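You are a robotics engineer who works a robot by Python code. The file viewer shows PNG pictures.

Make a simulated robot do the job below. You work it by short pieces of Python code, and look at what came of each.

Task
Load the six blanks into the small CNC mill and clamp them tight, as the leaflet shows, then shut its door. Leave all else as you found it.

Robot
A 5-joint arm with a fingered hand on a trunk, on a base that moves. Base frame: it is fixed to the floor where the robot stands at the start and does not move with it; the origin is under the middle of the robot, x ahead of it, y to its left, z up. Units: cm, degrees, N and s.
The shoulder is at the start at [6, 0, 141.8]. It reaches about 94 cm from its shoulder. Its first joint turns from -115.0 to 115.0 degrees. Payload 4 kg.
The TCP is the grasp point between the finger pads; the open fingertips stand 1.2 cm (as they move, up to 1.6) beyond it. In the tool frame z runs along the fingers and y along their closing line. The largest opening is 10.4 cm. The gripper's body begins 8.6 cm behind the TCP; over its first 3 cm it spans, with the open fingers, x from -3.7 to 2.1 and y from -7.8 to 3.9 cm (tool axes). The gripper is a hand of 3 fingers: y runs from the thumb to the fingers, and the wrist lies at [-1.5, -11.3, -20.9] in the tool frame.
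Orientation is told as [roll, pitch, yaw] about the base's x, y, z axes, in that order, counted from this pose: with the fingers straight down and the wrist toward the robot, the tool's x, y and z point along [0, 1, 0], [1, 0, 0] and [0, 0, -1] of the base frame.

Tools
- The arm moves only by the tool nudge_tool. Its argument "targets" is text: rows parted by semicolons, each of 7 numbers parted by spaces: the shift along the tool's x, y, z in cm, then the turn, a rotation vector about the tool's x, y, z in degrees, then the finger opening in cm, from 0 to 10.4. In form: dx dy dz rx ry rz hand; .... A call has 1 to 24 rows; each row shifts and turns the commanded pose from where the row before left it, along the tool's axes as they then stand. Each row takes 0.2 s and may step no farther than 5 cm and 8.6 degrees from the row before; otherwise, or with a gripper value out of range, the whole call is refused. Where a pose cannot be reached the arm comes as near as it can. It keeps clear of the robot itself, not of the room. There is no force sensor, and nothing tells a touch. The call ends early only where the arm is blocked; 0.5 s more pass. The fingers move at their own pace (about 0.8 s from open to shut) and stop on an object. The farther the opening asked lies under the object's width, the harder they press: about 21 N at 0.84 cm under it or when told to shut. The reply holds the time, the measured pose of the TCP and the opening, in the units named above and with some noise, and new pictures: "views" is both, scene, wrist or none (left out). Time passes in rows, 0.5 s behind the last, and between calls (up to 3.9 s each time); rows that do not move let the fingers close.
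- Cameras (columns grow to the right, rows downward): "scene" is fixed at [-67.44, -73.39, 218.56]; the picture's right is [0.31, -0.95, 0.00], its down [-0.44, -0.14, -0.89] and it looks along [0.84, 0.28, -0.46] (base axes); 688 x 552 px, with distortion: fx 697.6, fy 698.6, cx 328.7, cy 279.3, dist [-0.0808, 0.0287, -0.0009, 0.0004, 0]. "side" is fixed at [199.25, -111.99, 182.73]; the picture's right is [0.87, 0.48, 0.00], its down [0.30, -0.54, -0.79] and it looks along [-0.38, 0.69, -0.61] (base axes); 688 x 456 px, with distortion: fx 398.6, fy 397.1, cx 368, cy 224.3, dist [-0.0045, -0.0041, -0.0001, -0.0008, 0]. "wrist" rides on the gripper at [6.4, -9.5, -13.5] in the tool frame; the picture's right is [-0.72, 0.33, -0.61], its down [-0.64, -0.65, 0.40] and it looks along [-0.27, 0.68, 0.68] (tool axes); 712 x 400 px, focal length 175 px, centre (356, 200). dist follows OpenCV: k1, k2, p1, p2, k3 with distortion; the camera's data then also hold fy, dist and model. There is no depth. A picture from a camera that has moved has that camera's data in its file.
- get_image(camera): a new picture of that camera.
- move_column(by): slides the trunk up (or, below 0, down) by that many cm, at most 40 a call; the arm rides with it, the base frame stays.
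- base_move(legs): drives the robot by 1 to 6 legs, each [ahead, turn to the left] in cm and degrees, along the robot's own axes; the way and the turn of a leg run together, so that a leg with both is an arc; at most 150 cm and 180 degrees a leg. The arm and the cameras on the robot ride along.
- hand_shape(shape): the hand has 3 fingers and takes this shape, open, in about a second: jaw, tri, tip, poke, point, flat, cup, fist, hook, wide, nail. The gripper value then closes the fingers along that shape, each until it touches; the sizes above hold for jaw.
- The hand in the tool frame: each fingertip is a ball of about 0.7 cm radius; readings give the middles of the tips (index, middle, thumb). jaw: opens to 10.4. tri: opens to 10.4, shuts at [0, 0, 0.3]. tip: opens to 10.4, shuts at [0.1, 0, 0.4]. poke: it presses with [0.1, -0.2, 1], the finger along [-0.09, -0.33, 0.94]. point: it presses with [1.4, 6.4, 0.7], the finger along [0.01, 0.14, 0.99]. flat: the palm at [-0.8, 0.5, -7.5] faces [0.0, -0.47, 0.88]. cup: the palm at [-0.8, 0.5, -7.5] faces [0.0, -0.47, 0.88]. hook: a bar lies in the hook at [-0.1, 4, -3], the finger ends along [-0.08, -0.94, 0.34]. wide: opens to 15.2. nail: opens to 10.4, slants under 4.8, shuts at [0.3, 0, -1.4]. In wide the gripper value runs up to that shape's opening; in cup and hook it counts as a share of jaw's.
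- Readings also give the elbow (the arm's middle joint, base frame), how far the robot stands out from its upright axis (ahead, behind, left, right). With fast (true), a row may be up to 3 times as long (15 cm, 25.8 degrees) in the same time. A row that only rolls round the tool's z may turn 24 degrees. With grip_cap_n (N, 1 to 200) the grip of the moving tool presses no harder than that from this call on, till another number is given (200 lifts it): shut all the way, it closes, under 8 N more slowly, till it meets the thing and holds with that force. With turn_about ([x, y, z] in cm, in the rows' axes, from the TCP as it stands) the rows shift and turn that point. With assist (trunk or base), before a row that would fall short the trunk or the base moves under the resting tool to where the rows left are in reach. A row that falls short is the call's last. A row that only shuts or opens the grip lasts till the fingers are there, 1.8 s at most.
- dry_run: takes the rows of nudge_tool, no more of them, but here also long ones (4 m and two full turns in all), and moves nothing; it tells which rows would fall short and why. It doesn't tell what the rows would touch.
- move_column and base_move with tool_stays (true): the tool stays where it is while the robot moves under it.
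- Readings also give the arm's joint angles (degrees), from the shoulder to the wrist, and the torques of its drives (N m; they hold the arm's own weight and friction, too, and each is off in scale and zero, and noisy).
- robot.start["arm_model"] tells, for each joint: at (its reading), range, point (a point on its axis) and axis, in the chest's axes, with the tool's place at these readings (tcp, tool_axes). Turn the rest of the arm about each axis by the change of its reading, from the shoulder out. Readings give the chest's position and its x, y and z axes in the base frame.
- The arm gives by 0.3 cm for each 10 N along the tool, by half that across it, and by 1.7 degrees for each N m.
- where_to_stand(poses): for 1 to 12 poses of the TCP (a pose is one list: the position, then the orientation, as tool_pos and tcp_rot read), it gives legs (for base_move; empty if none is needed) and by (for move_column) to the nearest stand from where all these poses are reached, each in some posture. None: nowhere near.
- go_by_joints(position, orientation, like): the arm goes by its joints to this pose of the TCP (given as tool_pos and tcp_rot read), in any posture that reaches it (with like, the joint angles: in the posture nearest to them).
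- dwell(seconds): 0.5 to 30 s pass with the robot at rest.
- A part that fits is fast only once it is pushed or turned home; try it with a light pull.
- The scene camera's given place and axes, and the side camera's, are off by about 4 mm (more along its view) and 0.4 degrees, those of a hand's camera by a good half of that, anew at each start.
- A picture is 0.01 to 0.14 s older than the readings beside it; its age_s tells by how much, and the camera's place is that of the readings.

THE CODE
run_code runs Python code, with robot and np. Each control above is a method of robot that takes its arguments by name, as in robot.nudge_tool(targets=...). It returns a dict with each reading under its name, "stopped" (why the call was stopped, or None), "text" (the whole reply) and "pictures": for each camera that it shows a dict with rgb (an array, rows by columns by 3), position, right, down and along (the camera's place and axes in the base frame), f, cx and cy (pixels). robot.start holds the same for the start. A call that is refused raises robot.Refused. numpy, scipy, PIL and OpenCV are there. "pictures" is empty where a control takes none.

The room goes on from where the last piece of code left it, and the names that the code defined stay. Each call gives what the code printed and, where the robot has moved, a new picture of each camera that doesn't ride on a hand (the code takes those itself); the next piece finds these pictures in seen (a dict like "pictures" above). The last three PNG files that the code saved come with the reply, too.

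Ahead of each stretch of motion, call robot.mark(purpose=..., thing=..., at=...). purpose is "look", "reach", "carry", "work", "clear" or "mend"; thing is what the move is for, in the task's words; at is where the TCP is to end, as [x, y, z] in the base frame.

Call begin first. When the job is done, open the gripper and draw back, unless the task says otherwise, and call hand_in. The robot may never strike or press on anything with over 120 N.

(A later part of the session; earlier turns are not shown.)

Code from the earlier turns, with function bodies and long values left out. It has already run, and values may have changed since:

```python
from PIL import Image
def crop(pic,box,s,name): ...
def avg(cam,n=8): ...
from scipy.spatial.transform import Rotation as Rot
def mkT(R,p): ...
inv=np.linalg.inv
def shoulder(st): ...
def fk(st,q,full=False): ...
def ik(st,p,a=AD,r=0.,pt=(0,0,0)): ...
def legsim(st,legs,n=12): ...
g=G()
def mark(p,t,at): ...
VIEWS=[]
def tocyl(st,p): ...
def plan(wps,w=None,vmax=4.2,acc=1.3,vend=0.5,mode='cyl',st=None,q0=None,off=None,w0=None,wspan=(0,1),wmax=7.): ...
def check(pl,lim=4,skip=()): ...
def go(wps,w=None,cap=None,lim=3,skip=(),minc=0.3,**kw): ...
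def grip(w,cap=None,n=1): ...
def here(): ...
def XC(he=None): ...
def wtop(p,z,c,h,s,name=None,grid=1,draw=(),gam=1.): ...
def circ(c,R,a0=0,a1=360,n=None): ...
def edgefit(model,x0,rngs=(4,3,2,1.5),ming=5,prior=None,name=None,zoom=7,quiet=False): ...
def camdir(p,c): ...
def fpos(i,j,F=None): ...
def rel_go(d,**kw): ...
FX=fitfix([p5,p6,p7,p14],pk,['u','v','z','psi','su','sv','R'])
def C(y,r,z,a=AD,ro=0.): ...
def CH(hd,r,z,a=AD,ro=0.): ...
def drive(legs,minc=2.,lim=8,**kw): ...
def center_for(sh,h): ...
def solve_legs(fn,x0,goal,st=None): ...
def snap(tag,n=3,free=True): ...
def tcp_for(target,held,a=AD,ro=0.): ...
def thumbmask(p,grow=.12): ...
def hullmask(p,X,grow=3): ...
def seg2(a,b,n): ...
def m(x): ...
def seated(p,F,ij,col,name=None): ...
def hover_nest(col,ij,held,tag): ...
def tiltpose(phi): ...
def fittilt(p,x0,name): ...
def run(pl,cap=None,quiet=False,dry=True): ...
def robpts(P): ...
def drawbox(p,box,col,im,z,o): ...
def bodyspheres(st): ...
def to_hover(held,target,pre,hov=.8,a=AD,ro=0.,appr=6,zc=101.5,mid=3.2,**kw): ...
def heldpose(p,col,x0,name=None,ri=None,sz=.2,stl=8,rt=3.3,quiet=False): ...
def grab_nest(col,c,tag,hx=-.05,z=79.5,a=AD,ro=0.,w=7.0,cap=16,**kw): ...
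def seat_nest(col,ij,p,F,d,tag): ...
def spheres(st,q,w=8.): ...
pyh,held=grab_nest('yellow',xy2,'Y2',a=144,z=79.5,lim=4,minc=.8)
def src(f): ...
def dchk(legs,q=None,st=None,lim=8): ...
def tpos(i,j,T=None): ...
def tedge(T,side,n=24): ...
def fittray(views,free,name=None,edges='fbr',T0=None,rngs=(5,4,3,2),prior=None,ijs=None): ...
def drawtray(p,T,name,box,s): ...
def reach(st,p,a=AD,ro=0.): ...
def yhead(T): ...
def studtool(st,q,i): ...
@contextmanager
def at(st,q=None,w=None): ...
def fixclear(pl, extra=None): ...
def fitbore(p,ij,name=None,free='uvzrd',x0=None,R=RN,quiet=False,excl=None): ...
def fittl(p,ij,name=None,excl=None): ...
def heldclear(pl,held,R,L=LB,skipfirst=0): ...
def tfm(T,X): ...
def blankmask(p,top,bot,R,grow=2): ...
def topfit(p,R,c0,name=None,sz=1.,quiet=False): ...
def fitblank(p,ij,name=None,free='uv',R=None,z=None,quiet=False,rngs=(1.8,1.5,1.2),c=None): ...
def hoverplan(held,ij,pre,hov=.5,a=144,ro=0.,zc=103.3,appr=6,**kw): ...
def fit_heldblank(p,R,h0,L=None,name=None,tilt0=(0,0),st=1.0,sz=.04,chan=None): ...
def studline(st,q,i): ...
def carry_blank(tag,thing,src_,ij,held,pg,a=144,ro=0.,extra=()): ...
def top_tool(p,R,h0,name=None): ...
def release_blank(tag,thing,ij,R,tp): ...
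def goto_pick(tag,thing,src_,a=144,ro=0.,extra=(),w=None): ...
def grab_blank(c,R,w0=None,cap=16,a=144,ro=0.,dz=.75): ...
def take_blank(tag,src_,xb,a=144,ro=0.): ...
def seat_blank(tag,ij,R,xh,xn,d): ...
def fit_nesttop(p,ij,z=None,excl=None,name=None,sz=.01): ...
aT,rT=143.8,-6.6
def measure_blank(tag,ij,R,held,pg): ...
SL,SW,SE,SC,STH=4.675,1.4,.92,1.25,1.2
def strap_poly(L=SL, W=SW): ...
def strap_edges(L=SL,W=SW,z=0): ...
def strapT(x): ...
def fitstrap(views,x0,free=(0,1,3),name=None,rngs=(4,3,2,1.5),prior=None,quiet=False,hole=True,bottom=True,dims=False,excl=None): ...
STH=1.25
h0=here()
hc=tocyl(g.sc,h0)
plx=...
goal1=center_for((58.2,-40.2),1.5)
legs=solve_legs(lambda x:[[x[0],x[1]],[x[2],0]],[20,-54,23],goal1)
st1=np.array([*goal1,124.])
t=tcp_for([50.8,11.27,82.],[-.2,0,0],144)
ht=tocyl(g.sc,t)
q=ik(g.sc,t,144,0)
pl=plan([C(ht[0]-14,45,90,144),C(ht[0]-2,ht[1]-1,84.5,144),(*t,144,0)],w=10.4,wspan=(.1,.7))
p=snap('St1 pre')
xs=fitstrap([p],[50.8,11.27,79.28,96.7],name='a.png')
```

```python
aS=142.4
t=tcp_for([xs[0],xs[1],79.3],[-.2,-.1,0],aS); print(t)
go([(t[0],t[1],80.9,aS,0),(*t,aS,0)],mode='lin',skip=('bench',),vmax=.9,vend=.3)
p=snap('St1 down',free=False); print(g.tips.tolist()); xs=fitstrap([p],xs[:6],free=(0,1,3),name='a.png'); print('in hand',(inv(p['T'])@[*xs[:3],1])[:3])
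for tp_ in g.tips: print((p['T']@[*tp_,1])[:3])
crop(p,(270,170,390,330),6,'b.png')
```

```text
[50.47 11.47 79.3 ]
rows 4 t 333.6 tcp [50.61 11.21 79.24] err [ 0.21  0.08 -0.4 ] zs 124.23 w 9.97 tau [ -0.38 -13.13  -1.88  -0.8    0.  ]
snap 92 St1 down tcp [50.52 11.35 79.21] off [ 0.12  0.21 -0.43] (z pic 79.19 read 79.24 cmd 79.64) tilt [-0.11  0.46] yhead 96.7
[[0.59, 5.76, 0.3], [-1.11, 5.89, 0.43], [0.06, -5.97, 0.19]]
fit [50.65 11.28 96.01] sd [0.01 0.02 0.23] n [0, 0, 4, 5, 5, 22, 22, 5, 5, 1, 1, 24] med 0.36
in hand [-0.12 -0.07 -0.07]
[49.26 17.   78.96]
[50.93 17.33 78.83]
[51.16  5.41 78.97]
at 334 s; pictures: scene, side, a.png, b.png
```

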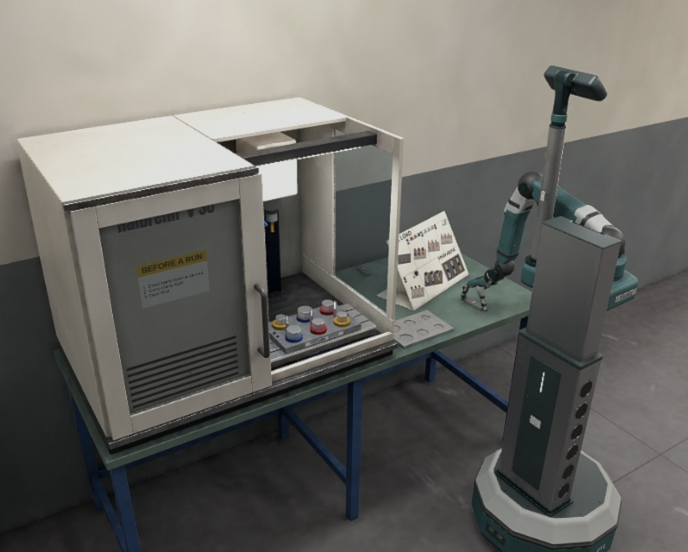

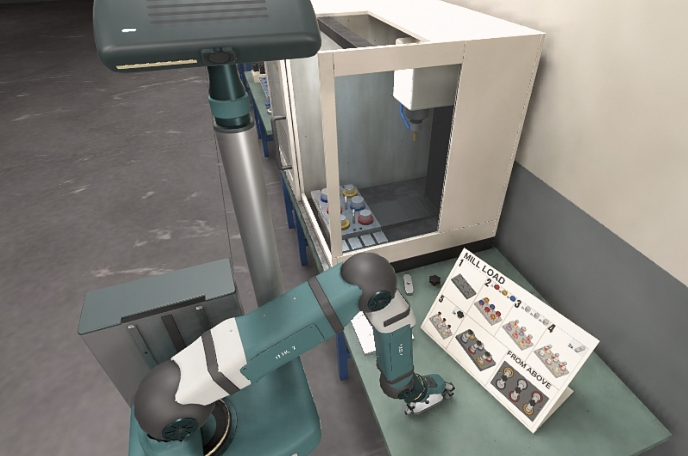

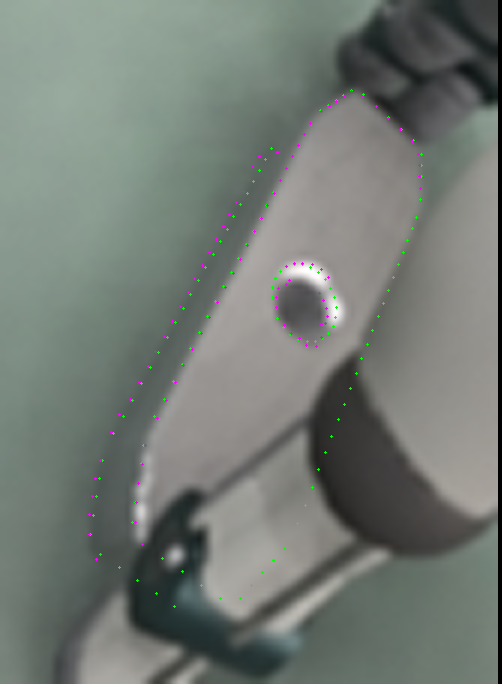

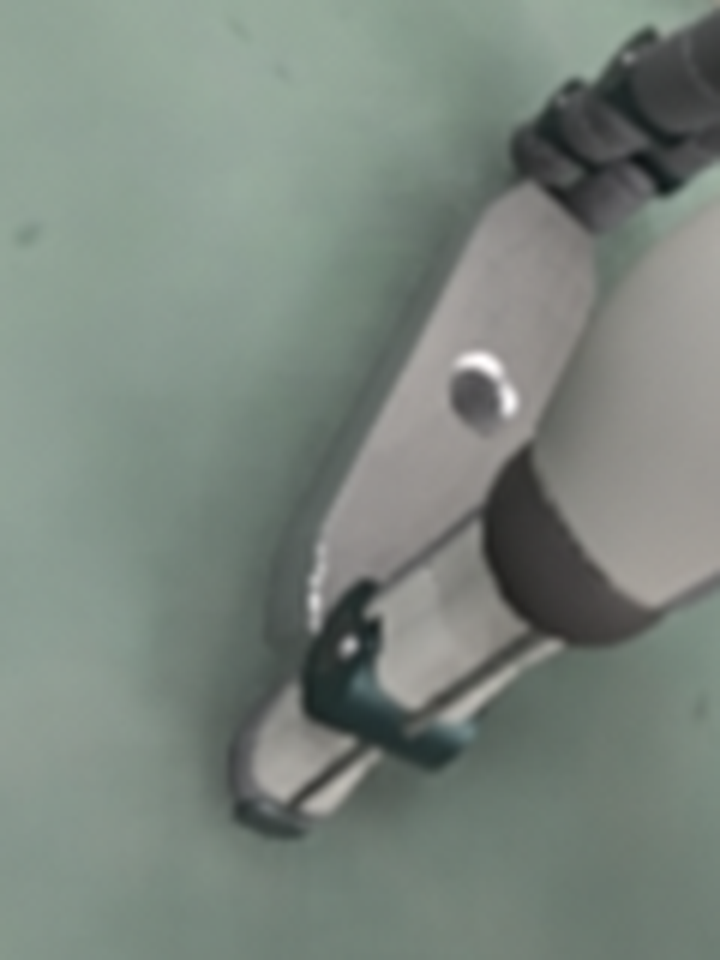

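```python
grip(7.4,16); g.hold=g.w
pg=snap('St1 gripped',free=False); print(g.tips.tolist()); xs=fitstrap([pg],xs[:6],free=(0,1,3),name='a.png'); Hs=inv(pg['T'])@strapT(xs); print('in hand',Hs[:3,3])
crop(pg,(270,170,390,330),6,'b.png'); ps=avg('side',6); crop(ps,(390,360,470,430),12,'c.png')
```

```text
grip w 8.99 tips [[0.56, 5.03, 0.41], [-1.08, 5.08, 0.43], [0.03, -5.23, 0.36]] tcp [50.61 11.2  79.26] err [ 0.21  0.06 -0.38] tau [ -0.03 -12.83  -2.61  -0.79  -0.05] None
snap 93 St1 gripped tcp [50.52 11.33 79.22] off [ 0.12  0.19 -0.41] (z pic 79.21 read 79.26 cmd 79.64) tilt [-0.1   0.42] yhead 96.7
[[0.56, 5.03, 0.41], [-1.08, 5.08, 0.43], [0.03, -5.23, 0.36]]
fit [50.64 11.29 96.74] sd [0.01 0.04 0.23] n [0, 0, 3, 5, 5, 22, 22, 5, 5, 0, 0, 24] med 0.41
in hand [-0.12 -0.05 -0.06]
at 335 s; pictures: scene, side, a.png, b.png, c.png
```

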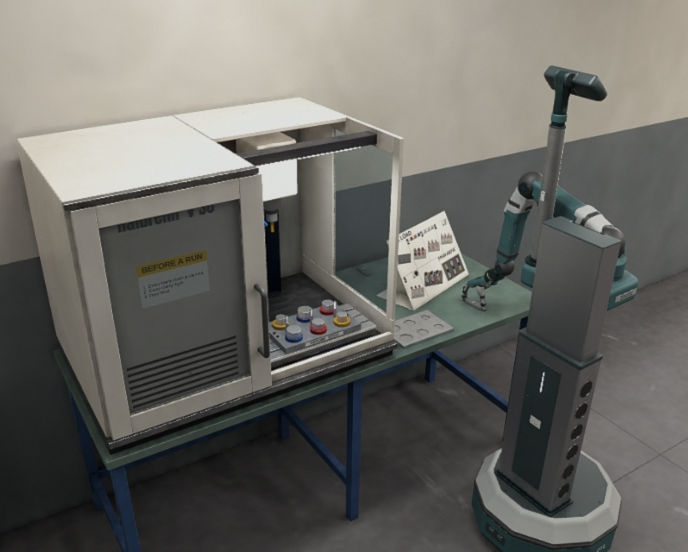

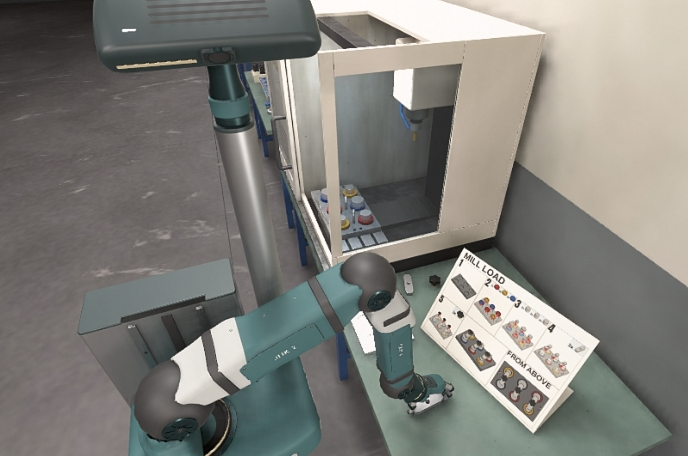

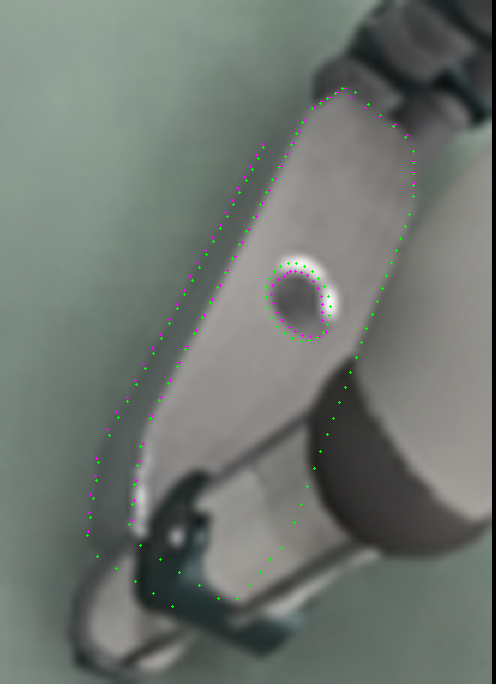

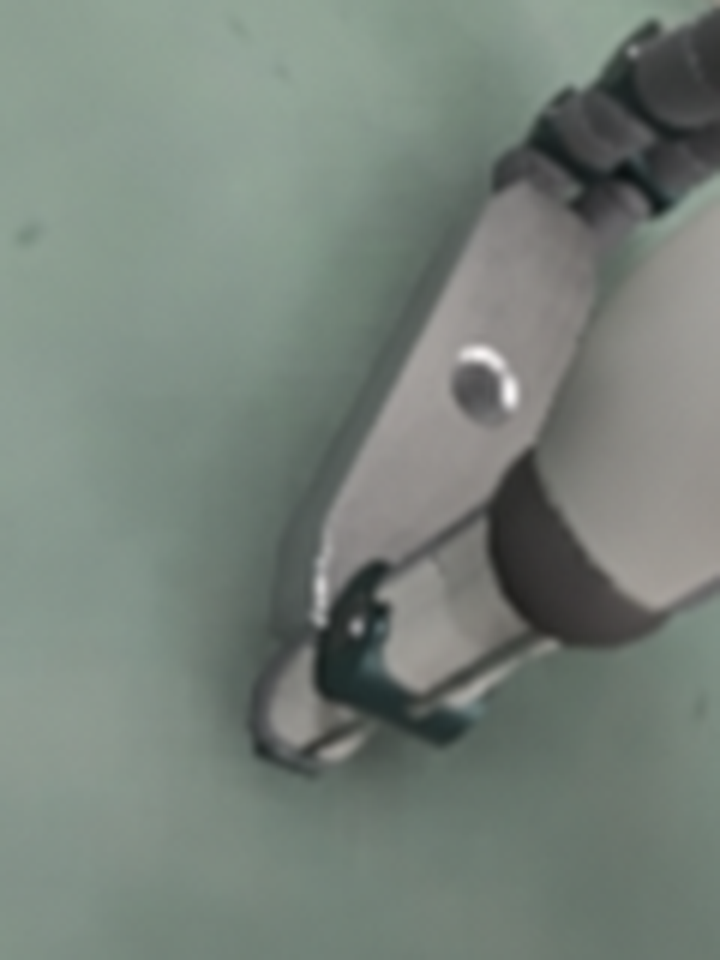

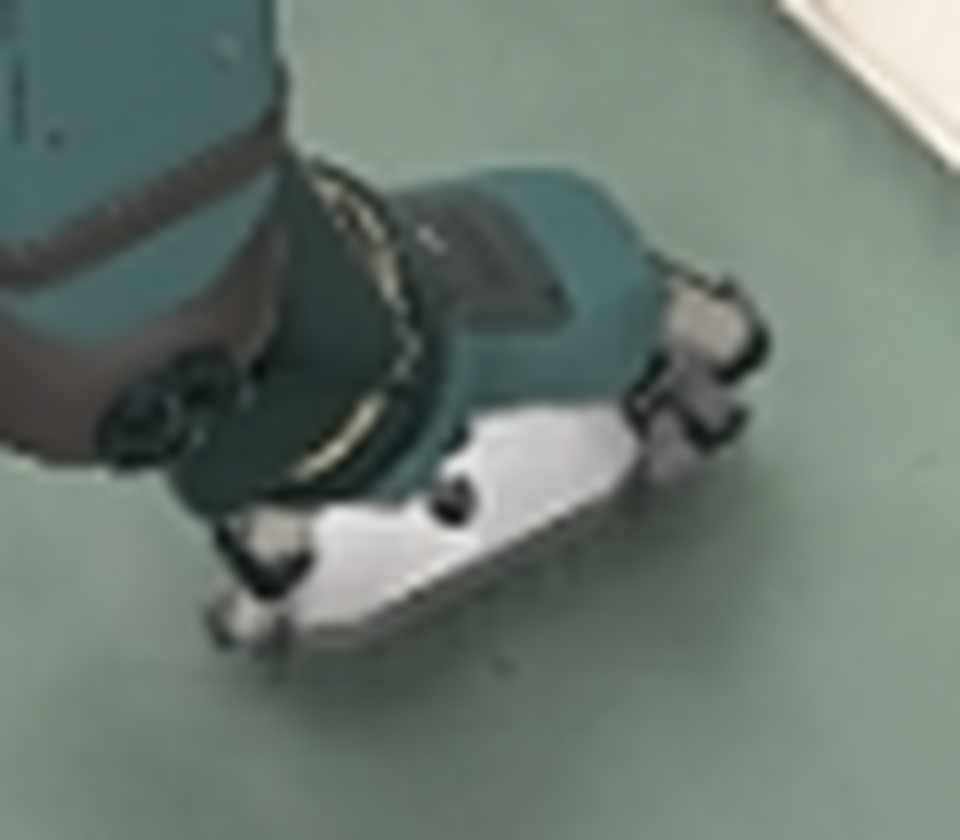

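```python
mark('carry','strap',fpos(1,0)+[0,0,5.2])
rel_go([0,0,2.5],vmax=1.,vend=.4)
p=snap('St1 lifted'); print(g.tips.tolist())
def strap_in_hand(p,Hs,name=None,sz=.15,free=(0,1,2,3,4,5),rngs=(4,3,2,1.5),**kw):
    T=p['T']@Hs; e=Rot.from_matrix(T[:3,:3]); hd=np.degrees(np.arctan2(T[1,1],T[0,1])); rv=Rot.from_matrix(Rot.from_euler('z',hd-90,degrees=True).as_matrix().T@T[:3,:3]).as_rotvec(degrees=True)
    x0=np.array([*T[:3,3],hd,rv[0],rv[1]]); f=list(free); sg=np.array([1,1,sz,10,2,4.])[f]
    x=fitstrap([p],x0,free=free,name=name,prior=lambda y:(y-x0[f])/sg*.4,rngs=rngs,**kw); H=inv(p['T'])@strapT(x); print('in hand',H[:3,3],'pose',x[:6]); return x,H
x,H=strap_in_hand(p,Hs,'a.png')
Image.fromarray(np.hstack([np.array(Image.fromarray(v['rgb'][180:310,285:385]).resize((600,780),Image.BICUBIC)) for v in (pg,p)])).save('b.png')
```

```text
rows 3 t 335.6 tcp [50.58 11.3  81.78] err [ 0.18  0.16 -0.36] zs 124.21 w 8.91 tau [ -0.82 -13.84  -2.58  -0.98   0.06]
snap 94 St1 lifted tcp [50.52 11.38 81.82] off [ 0.12  0.24 -0.31] (z pic 81.64 read 81.78 cmd 82.14) tilt [-0.17  0.41] yhead 96.7
[[0.56, 5.03, 0.41], [-1.08, 5.08, 0.43], [0.04, -5.28, 0.27]]
fit [50.6  11.36 82.07 96.11 -1.13  3.76] sd [0.05 0.13 0.18 0.47 1.07 0.87] n [0, 0, 4, 5, 22, 11, 5, 1, 0, 1, 24] med 0.14
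in hand [-0.07 -0.03 -0.25] pose [50.6  11.36 82.07 96.11 -1.13  3.76]
at 336 s; pictures: scene, side, a.png, b.png
```

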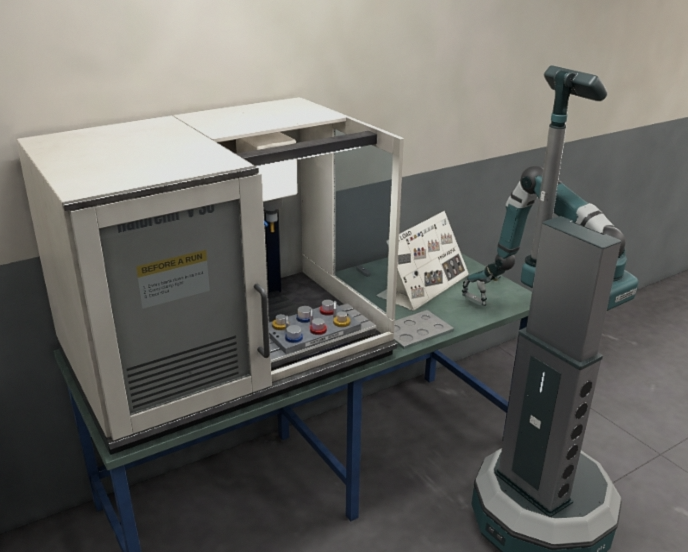

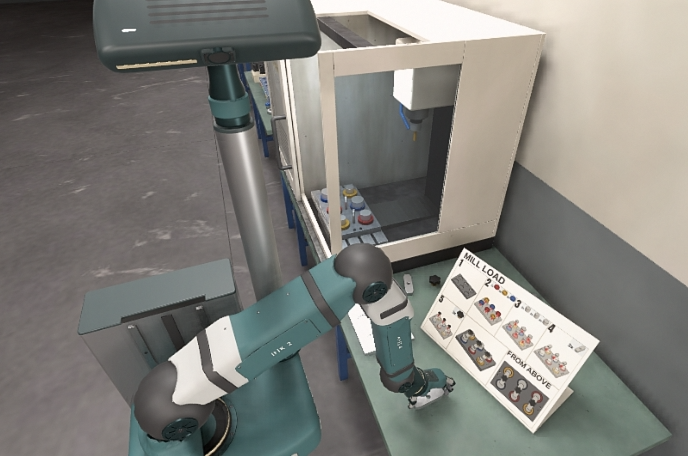

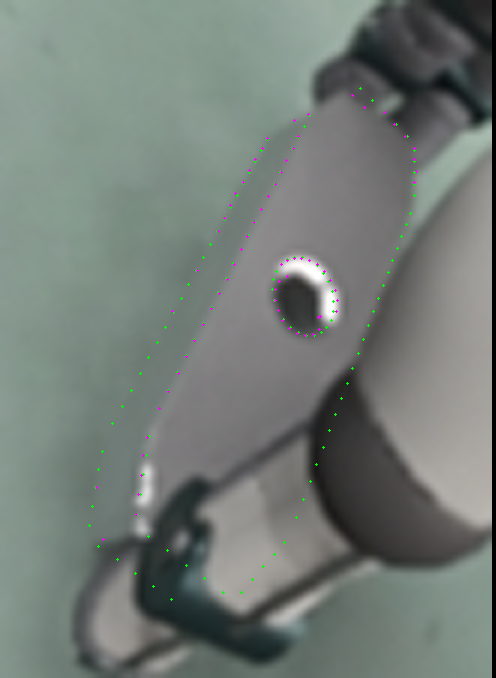

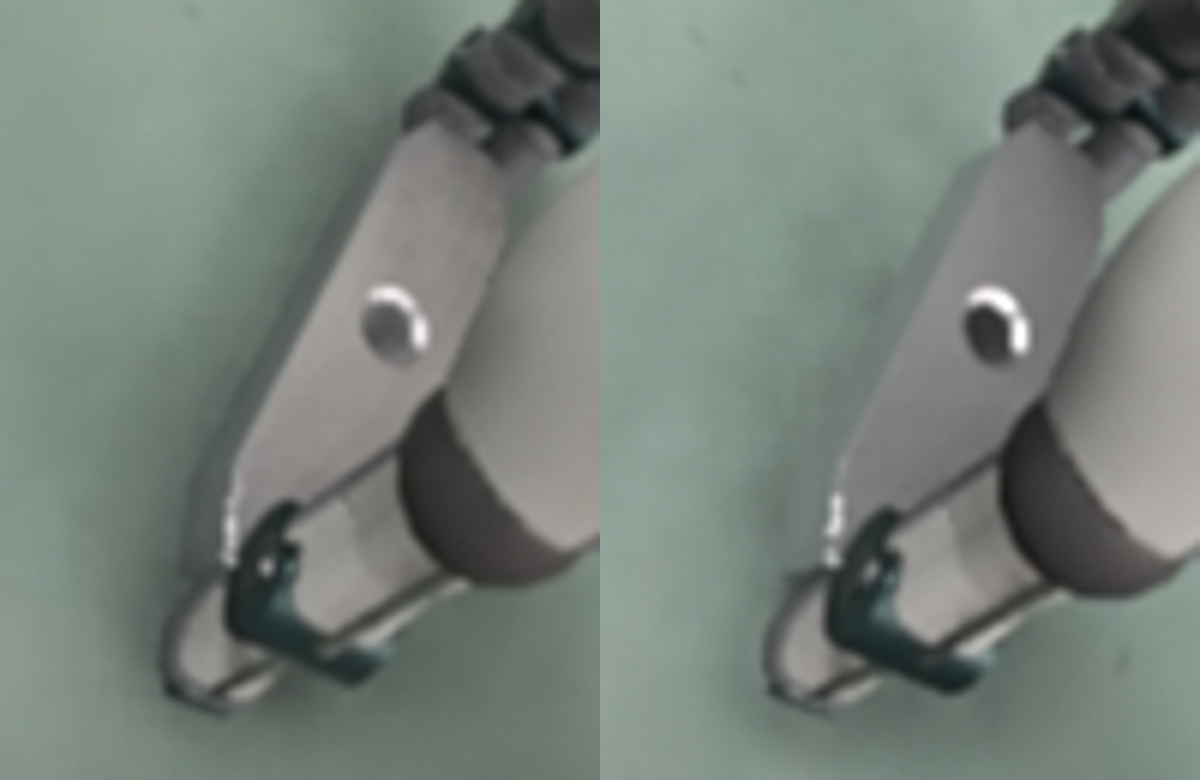

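```python
Hs=H.copy(); Hs[2,3]=-.1
h0=here(); hc=tocyl(g.sc,h0)
pl=plan([C(hc[0]-2,hc[1]-1.5,86,aS),C(hc[0]-18,42,96,aS),C(60,39.5,102.5,aS)],acc=1.); print(len(pl['ws']),check(pl,6,('bench',)))
def arc_to(sh,st=None,sgn=-1):
    from scipy.optimize import fsolve
    st=g.sc if st is None else st
    f=lambda x:shoulder(legsim(st,[list(x)])[-1])[:2]-np.array(sh)
    x=fsolve(f,[sgn*np.linalg.norm(shoulder(st)[:2]-sh),0]); return [[float(x[0]),float(x[1])]]
legs=arc_to((-13.7,-51)); print(legs,legsim(g.sc,legs)[-1],dchk(legs,pl['qs'][-1]))
run(pl); drive(legs); print(g.w,here(),tocyl(g.sc,here()))
p=snap('St1 at stand'); x,H=strap_in_hand(p,Hs,'a.png'); Image.fromarray(p['rgb']).resize((1424,800),Image.BICUBIC).save('b.png')
```

```text
14 {}
[[-72.93570724217366, 15.246740744421135]] [-19.4  -52.86  18.09 124.23] {'rwall': (5.0, 'fing', 10), 'post': (4.5, 'fing', 10)}
rows 14 t 338.9 tcp [ 76.09  -4.47 102.44] err [ 0.08 -0.01 -0.37] zs 124.21 w 8.89 tau [-0.04 -7.38 -4.89 -1.12  0.02]
legs [[-72.9, 15.2]] near {'rwall': (5.0, 'fing', 10), 'post': (4.5, 'fing', 10)}
stand [-19.29 -52.75  17.91 124.09] shoulder [-13.59 -50.91 124.09] d [ 0.01  0.17 -0.24] dq [ 0.01  0.83 -0.31 -0.63  0.  ]
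8.79 [ -5.37 -12.54 102.62] [np.float64(59.99719720411659), np.float64(39.23264099219107), np.float64(102.62227451296717)]
snap 95 St1 at stand tcp [ -5.37 -12.44 102.44] off [-0.01  0.1  -0.23] (z pic 102.38 read 102.27 cmd 102.67) tilt [0.15 0.67] yhead 75.7
fit [ -5.32 -12.54 102.59  74.52  -1.72   4.69] sd [0.07 0.07 0.13 0.39 0.83 0.66] n [0, 0, 5, 5, 22, 21, 5, 3, 0, 1, 24] med 0.15
in hand [-0.08 -0.08 -0.16] pose [ -5.32 -12.54 102.59  74.52  -1.72   4.69]
at 343 s; pictures: scene, side, a.png, b.png
```

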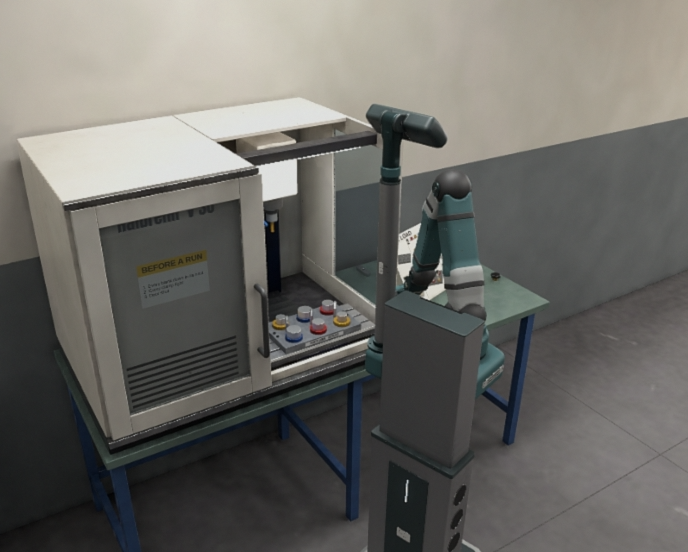

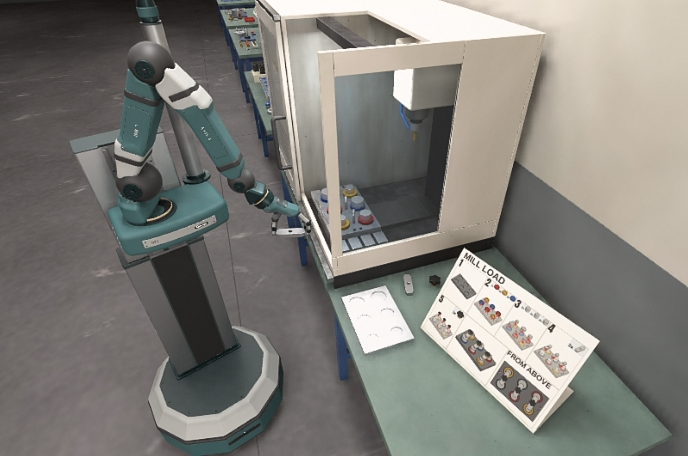

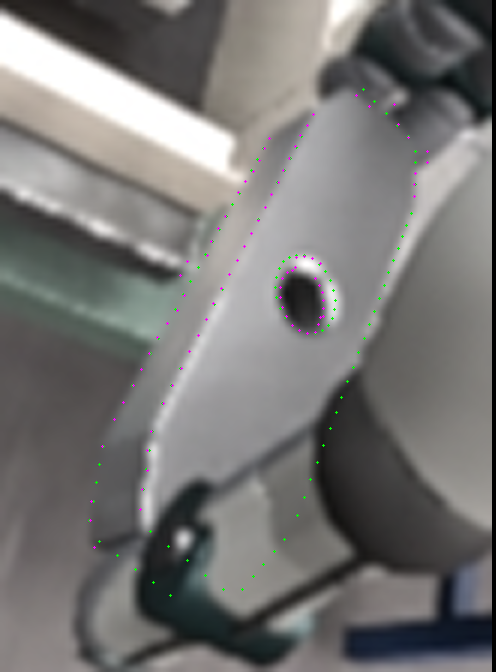

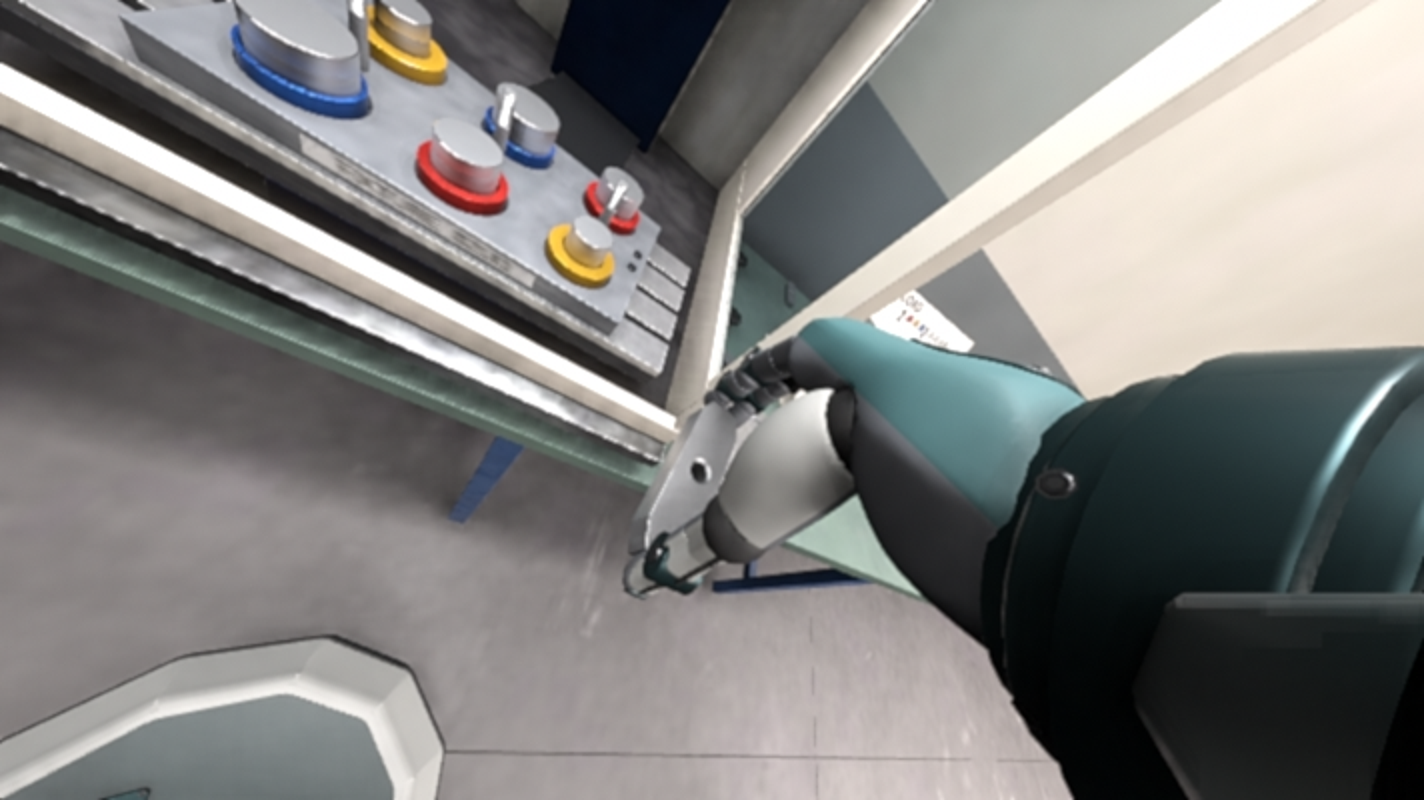

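```python
def holeb(H): return (H@[0,0,-STH,1])[:3]
def holem(H): return (H@[0,0,-STH*.8,1])[:3]
stud=fpos(1,0)+[0,0,6.3]; g.off=np.array([-.05,.1,-.2])
t=tcp_for(stud+[0,0,.6],holeb(H),aS+.6); ht=tocyl(g.sc,t); print(t,ht)
pl=plan([C(ht[0]-3,41,102.5,aS),C(ht[0],50,102.3,aS),C(ht[0],ht[1]-3,101.6,aS+.6),(*t,aS+.6,0)],acc=1.); print(len(pl['ws']),check(pl,6,('bench','plate')),fixclear(pl))
run(pl); p=snap('St1 hover'); print(g.tips.tolist()); x,H=strap_in_hand(p,H,'a.png',sz=.08); crop(p,(100,90,400,320),4,'b.png')
```

```text
[-15.37  12.07 100.39] [np.float64(73.71109813445764), np.float64(63.004409361110426), np.float64(100.38945168506383)]
12 {'post': (5.7, 'fing', 1)} (2.92, 'fing', 1, 8)
rows 12 t 345.6 tcp [-15.27  12.12 100.36] err [ 0.05  0.15 -0.23] zs 124.09 w 8.78 tau [ -0.66 -14.69  -7.06  -1.16   0.05]
snap 96 St1 hover tcp [-15.33  12.11 100.46] off [-0.02  0.14 -0.13] (z pic 100.46 read 100.36 cmd 100.59) tilt [0.02 0.31] yhead 90.4
[[0.56, 4.85, 0.44], [-1.0, 5.01, 0.47], [0.02, -5.34, 0.31]]
fit [-15.39  11.76 101.    89.07  -3.31   6.27] sd [0.04 0.06 0.1  0.41 0.86 0.64] n [0, 0, 4, 5, 22, 22, 5, 5, 0, 1, 24] med 0.14
in hand [ 0.06 -0.35 -0.54] pose [-15.39  11.76 101.    89.07  -3.31   6.27]
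at 346 s; pictures: scene, side, a.png, b.png
```

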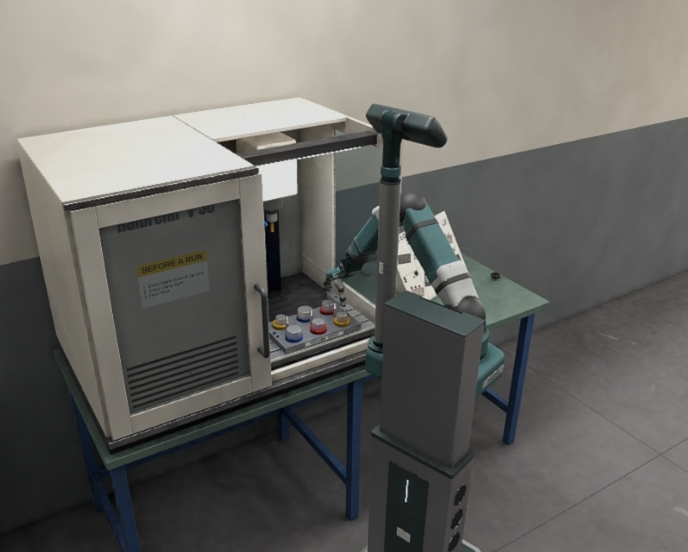

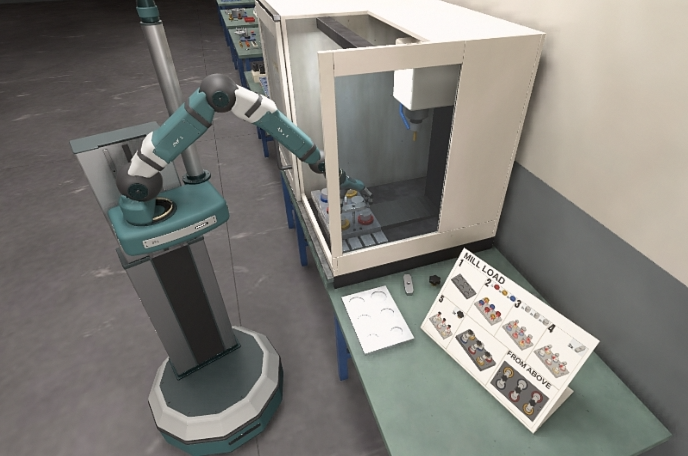

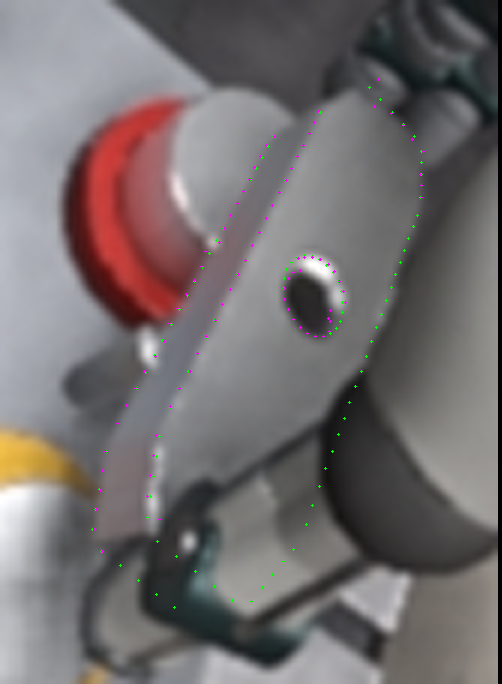

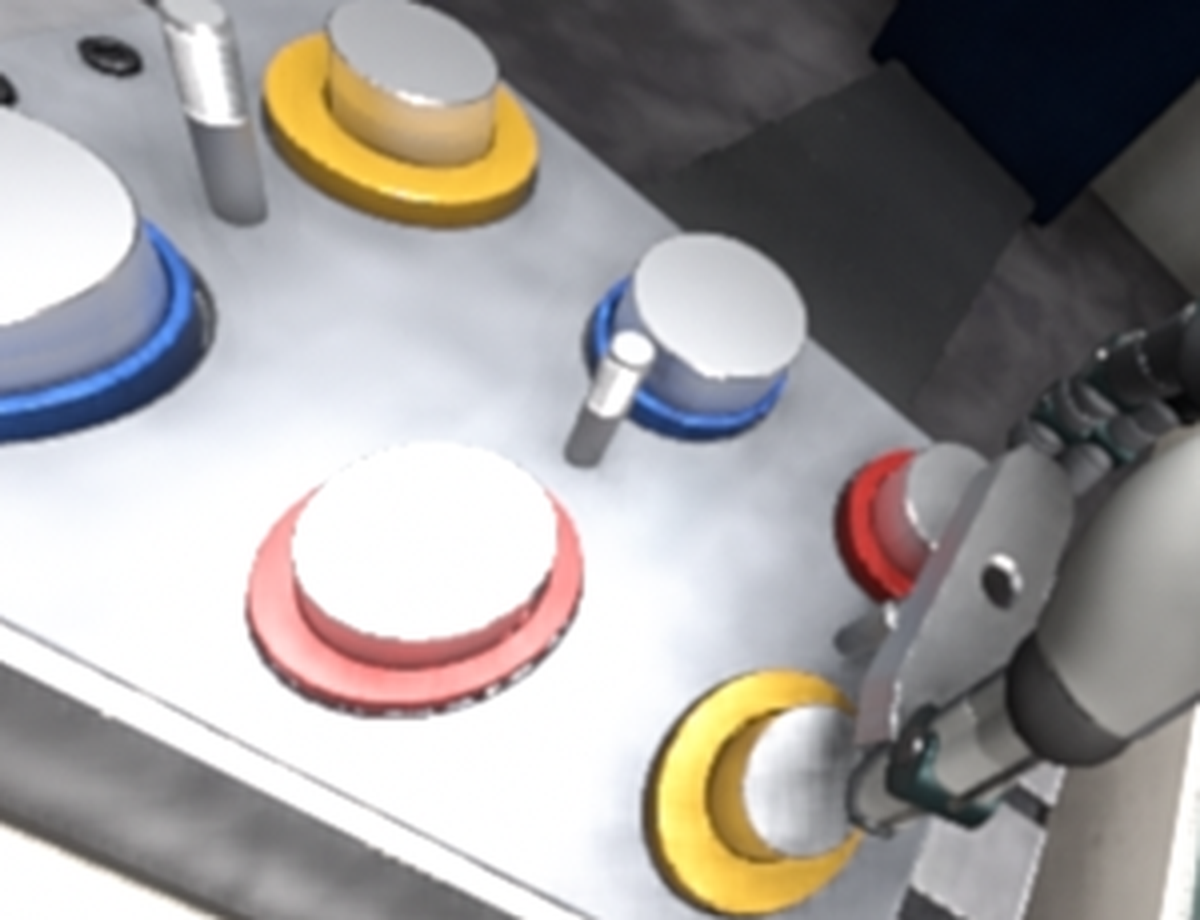

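```python
def stud_items(p,c,hs=6.3,rs=.4,top=True,excl=None,cref=None,zmax=None):
    a=np.radians(camdir(p,c if cref is None else cref)); cam=(p['T']@XC())[:3,3]; dist=np.hypot(*(cam[:2]-c[:2])); be=np.arccos(min(rs/dist,.99)); o=dict(ming=5,rng=2.5) if excl is None else dict(ming=5,excl=excl,rng=2.5); L=[]
    for s in (1,-1):
        z=np.linspace(.2,zmax or hs-.3,24); L.append((p,np.c_[np.full(24,c[0]+rs*np.cos(a+s*be)),np.full(24,c[1]+rs*np.sin(a+s*be)),c[2]+z],o))
    L.append((p,circ(c,rs,np.degrees(a)-65,np.degrees(a)+65,9),o))
    if top: L.append((p,circ(c+[0,0,hs],rs-.02,np.degrees(a)+105,np.degrees(a)+255,9),o))
    return L
def strapmask(p,T,grow=2):
    P=strap_poly(); return hullmask(p,tfm(T,np.vstack([np.c_[P,np.zeros(8)],np.c_[P,np.full(8,-STH)]])),grow)
def fitstuds(p,ii,excl=None,name=None,free=('u','v','z'),F0=None,sz=.1,rs=.42,quiet=False):
    F0=dict(F0 or FX); p['mask']=thumbmask(p)
    def m(x):
        F=dict(F0); F.update(zip(free,x)); L=[]
        for i in ii: L+=stud_items(p,fpos(i,0,F),F['hs'],rs,excl=excl,cref=fpos(i,0))
        return L
    x0=np.array([F0[k] for k in free]); sg=np.array([dict(z=sz,psi=.3,hs=.15,su=.04).get(k,2.) for k in free])
    x=edgefit(m,x0,rngs=(3,2.5,2,1.5),prior=lambda x:(x-x0)/sg*.4,name=name,zoom=5,quiet=quiet); p.pop('mask'); F0.update(zip(free,map(float,x))); return F0
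sm=strapmask(p,p['T']@H)
Fs=fitstuds(p,(-1,0,1),sm,'a.png',('u','v','z','psi','hs','su')); print(fpos(1,0,Fs))
F1=fitstuds(p,(1,),sm,None,('u','v')); print(fpos(1,0,F1))
for k in (95,68,54,56):
    Fk=fitstuds(VIEWS[k],(-1,0,1),None,None,('u','v','z','psi','hs','su'))
```

```text
fit [-24.74  10.68  95.55   0.64   5.2    8.33] sd [0.03 0.08 0.2  0.06 0.07 0.08] n [24, 24, 9, 9, 24, 24, 9, 9, 4, 15, 9, 0] med 0.21
[-16.41  10.77  95.55]
fit [-25.27  12.09] sd [0.02 0.03] n [4, 15, 9, 0] med 0.15
[-15.61  12.16  92.4 ]
fit [-25.12  12.22  92.42   0.39   5.61   9.72] sd [0.05 0.15 0.1  0.22 0.05 0.04] n [18, 16, 9, 0, 24, 19, 8, 9, 21, 19, 3, 9] med 0.57
fit [-25.05  11.88  92.65   0.7    6.21   9.68] sd [0.02 0.09 0.12 0.1  0.05 0.05] n [24, 24, 9, 9, 24, 24, 9, 9, 24, 24, 9, 9] med 0.29
fit [-25.06  12.01  92.13   2.79   6.36   9.64] sd [0.05 0.16 0.16 0.34 0.06 0.06] n [0, 0, 0, 0, 5, 0, 7, 0, 24, 24, 9, 9] med 0.40
fit [-25.03  12.12  92.4    0.37   6.31   9.76] sd [0.01 0.08 0.09 0.07 0.04 0.06] n [15, 6, 9, 0, 24, 24, 9, 9, 24, 24, 9, 9] med 0.39
at 346 s; pictures: a.png
```

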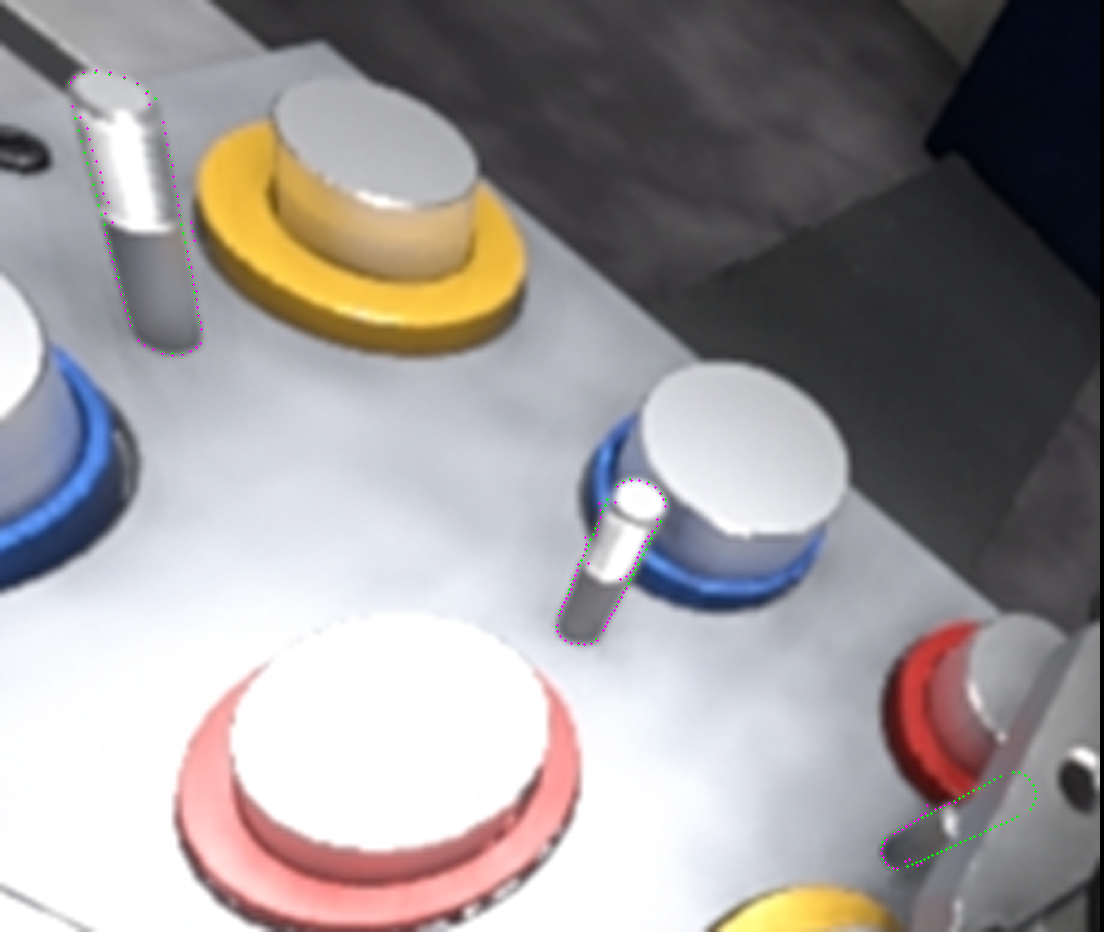

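```python
FX['rs']=.47
def fitstuds(p,ii,excl=None,name=None,free=('u','v','z'),F0=None,sz=.1,quiet=False,rngs=(3,2.5,2,1.5)):
    F0=dict(F0 or FX); p['mask']=thumbmask(p)
    def m(x):
        F=dict(F0); F.update(zip(free,x)); L=[]
        for i in ii: L+=stud_items(p,fpos(i,0,F),F['hs'],F['rs'],excl=excl,cref=fpos(i,0))
        return L
    x0=np.array([F0[k] for k in free]); sg=np.array([dict(z=sz,psi=.3,hs=.15,su=.04).get(k,2.) for k in free])
    x=edgefit(m,x0,rngs=rngs,prior=lambda x:(x-x0)/sg*.4,name=name,zoom=5,quiet=quiet); p.pop('mask'); F0.update(zip(free,map(float,x))); return F0
Fs=fitstuds(p,(-1,0,1),sm,'a.png',('u','v','z','psi','hs','rs')); print(fpos(1,0,Fs))
for k in (68,56,55):
    Fk=fitstuds(VIEWS[k],(-1,0,1) if k==68 else (0,1),None,None,('u','v','z','psi','hs','rs'))
F1=fitstuds(p,(1,),sm,None,('u','v'),F0=Fs); print(fpos(1,0,F1))
i1=wtop(VIEWS[17],79.28,[50.77,11.28],1.5,200,None,grid=0,draw=[(50.77,11.28,.5),(50.77,11.28,.68)]); i2=wtop(VIEWS[17],78.05,[50.77,11.28],1.5,200,None,grid=0,draw=[(50.77,11.28,.5),(50.77,11.28,.68)],gam=.6)
Image.fromarray(np.hstack([i1,i2])).save('b.png')
```

```text
fit [-25.24  11.98  92.58   0.64   6.03   0.49] sd [0.01 0.01 0.03 0.06 0.04 0.  ] n [24, 24, 9, 9, 24, 24, 9, 9, 4, 15, 9, 0] med 0.21
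[-15.58  12.09  92.58]
fit [-25.05  12.    92.59   0.54   6.06   0.48] sd [0.01 0.02 0.03 0.09 0.04 0.01] n [24, 24, 9, 9, 24, 24, 9, 9, 24, 24, 9, 9] med 0.24
fit [-25.1   12.02  92.61   0.33   6.11   0.49] sd [0.   0.03 0.03 0.14 0.03 0.  ] n [24, 24, 9, 9, 24, 24, 9, 9] med 0.17
fit [-25.1   11.97  92.64   0.6    6.08   0.49] sd [0.   0.03 0.03 0.15 0.02 0.  ] n [24, 24, 9, 9, 24, 24, 9, 9] med 0.15
fit [-25.22  12.01] sd [0.02 0.02] n [4, 15, 9, 0] med 0.14
[-15.56  12.11  92.58]
at 346 s; pictures: a.png, b.png
```

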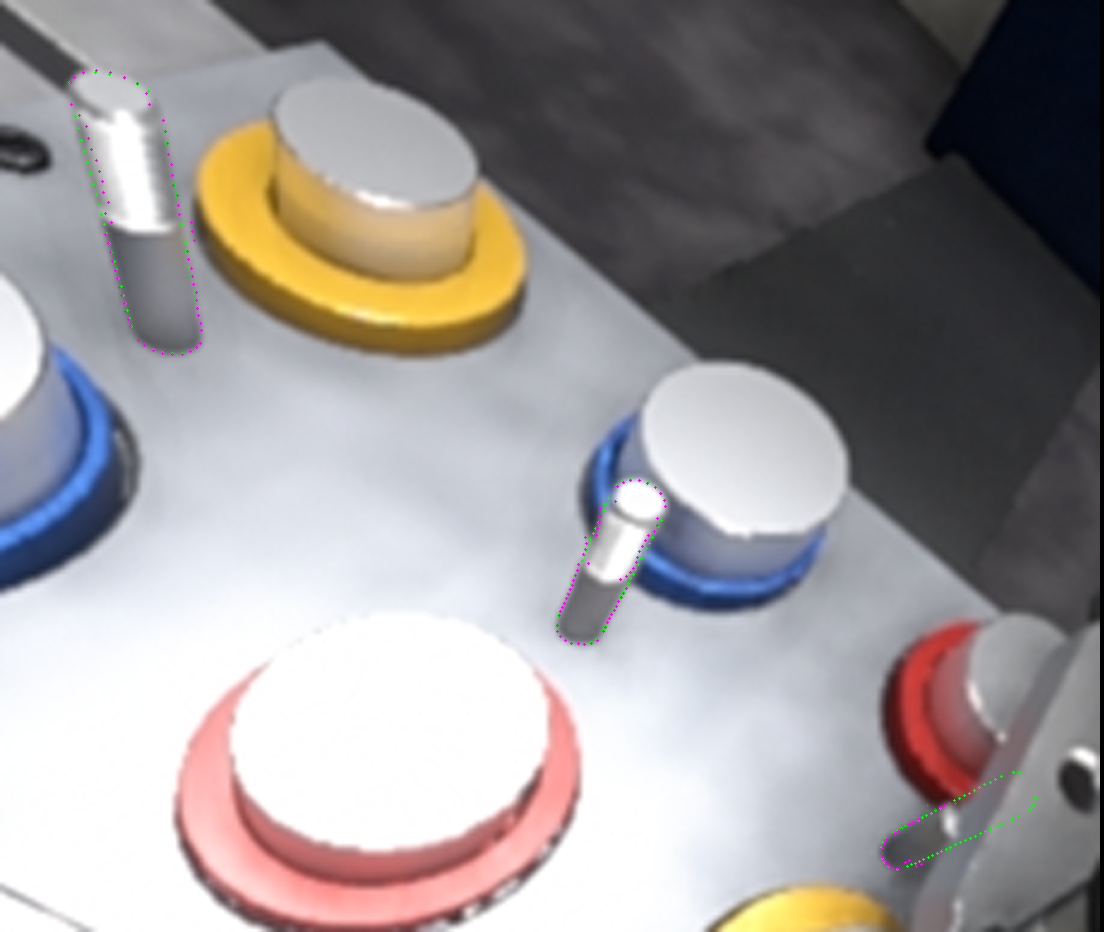

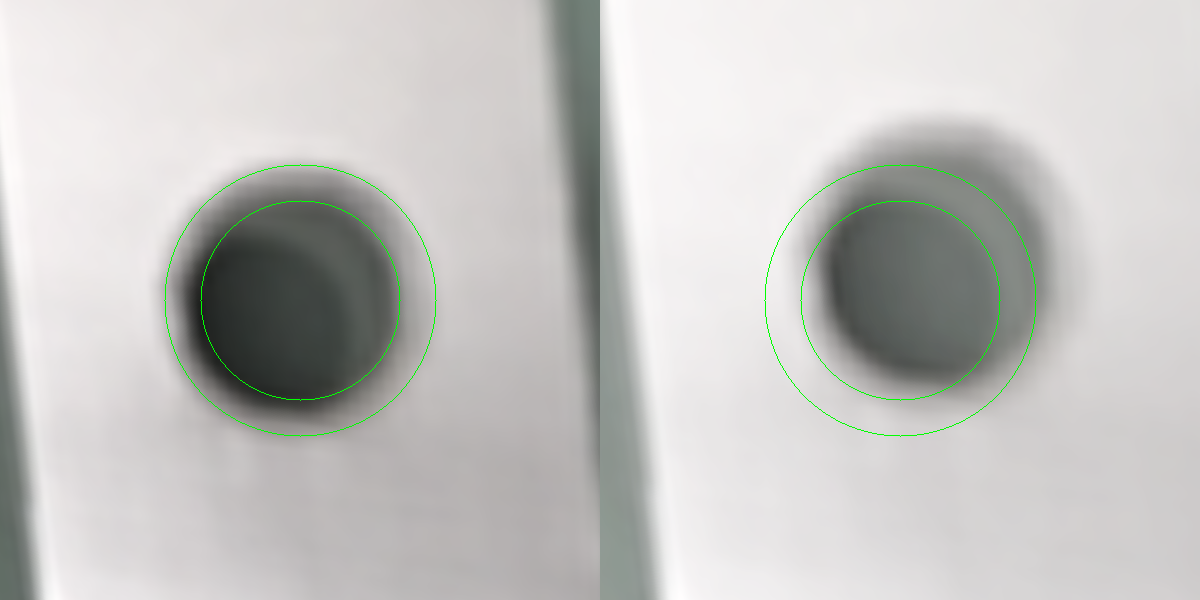

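```python
FX['rs']=.485; FX['hs']=6.07; FX['z']=92.57; FX['psi']=.5; FX['v']=11.98; FX['u']=-25.1
def strap_fix(p,H,hy,name=None):
    # fit with the in-hand height held, chosen so that the centre lies at hy along the closing line
    x,H1=strap_in_hand(p,H,name,sz=.002); cam=XC()[:3,3]; d=H1[:3,3]-cam; k=(hy-cam[1])/d[1]; print('height by y-constraint %.2f'%(cam+k*d)[2]); return x,H1
H[:3,3]=[-.12,-.1,-.18]
x,H=strap_fix(p,H,-.14,'a.png')
stud=np.array([-15.57,12.10,98.65]); a4,r4=tiltpose(-4); a4+=.4
t=tcp_for(stud+[0,0,.25],holeb(H),a4,r4); print(t,here())
go([(*t,a4,r4)],mode='lin',skip=('plate',),vmax=.5,vend=.3,wmax=3)
def strap_state(tag,i,H,hy=-.14,free=True,ii=None):
    p=snap(tag,free=free); print(g.tips.tolist()); x,H=strap_fix(p,H,hy,'a.png'); sm=strapmask(p,p['T']@H)
    for T_ in STRAPS.values(): sm|=strapmask(p,T_)
    Fs=fitstuds(p,ii or [k for k in (-1,0,1) if k<=i],sm,'b.png',('u','v','z'),sz=.05); F1=fitstuds(p,(i,),sm,None,('u','v'),F0=Fs,quiet=True)
    stud=fpos(i,0,F1)+[0,0,F1['hs']]; hb=(p['T']@[*holeb(H),1])[:3]; print('stud',stud,fpos(i,0,Fs),'hole bottom - stud',hb-stud); return p,H,stud,hb-stud
STRAPS={}
p,H,stud,d=strap_state('St1 low',1,H)
```

```text
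fit [-15.27  12.   100.64  89.47  -1.77   7.27] sd [0.01 0.02 0.   0.39 0.65 0.67] n [0, 0, 4, 5, 22, 22, 5, 5, 0, 1, 24] med 0.22
in hand [-0.06 -0.11 -0.18] pose [-15.27  12.   100.64  89.47  -1.77   7.27]
height by y-constraint -0.22
[-15.57  12.27  99.96] [-15.33  12.11 100.46]
rows 3 t 346.6 tcp [-15.53  12.2   99.91] err [ 0.02  0.07 -0.18] zs 124.09 w 8.78 tau [ -0.99 -14.27  -7.58  -1.13   0.  ]
snap 97 St1 low tcp [-15.53  12.16  99.94] off [ 0.02  0.03 -0.15] (z pic 99.88 read 99.91 cmd 100.09) tilt [3.89 0.14] yhead 96.1
[[0.56, 4.85, 0.44], [-1.0, 5.01, 0.47], [0.02, -5.34, 0.31]]
fit [-15.47  12.06 100.12  95.09  -2.59   4.07] sd [0.01 0.02 0.   0.34 0.48 0.76] n [0, 0, 5, 5, 22, 22, 4, 5, 0, 1, 24] med 0.20
in hand [-0.06 -0.11 -0.18] pose [-15.47  12.06 100.12  95.09  -2.59   4.07]
height by y-constraint -0.23
fit [-25.19  11.86  92.51] sd [0.01 0.01 0.02] n [24, 24, 9, 9, 24, 24, 9, 9, 4, 12, 9, 0] med 0.17
stud [-15.52  11.98  98.58] [-15.53  11.95  92.51] hole bottom - stud [-0.03  0.01  0.3 ]
at 347 s; pictures: scene, side, a.png, b.png
```

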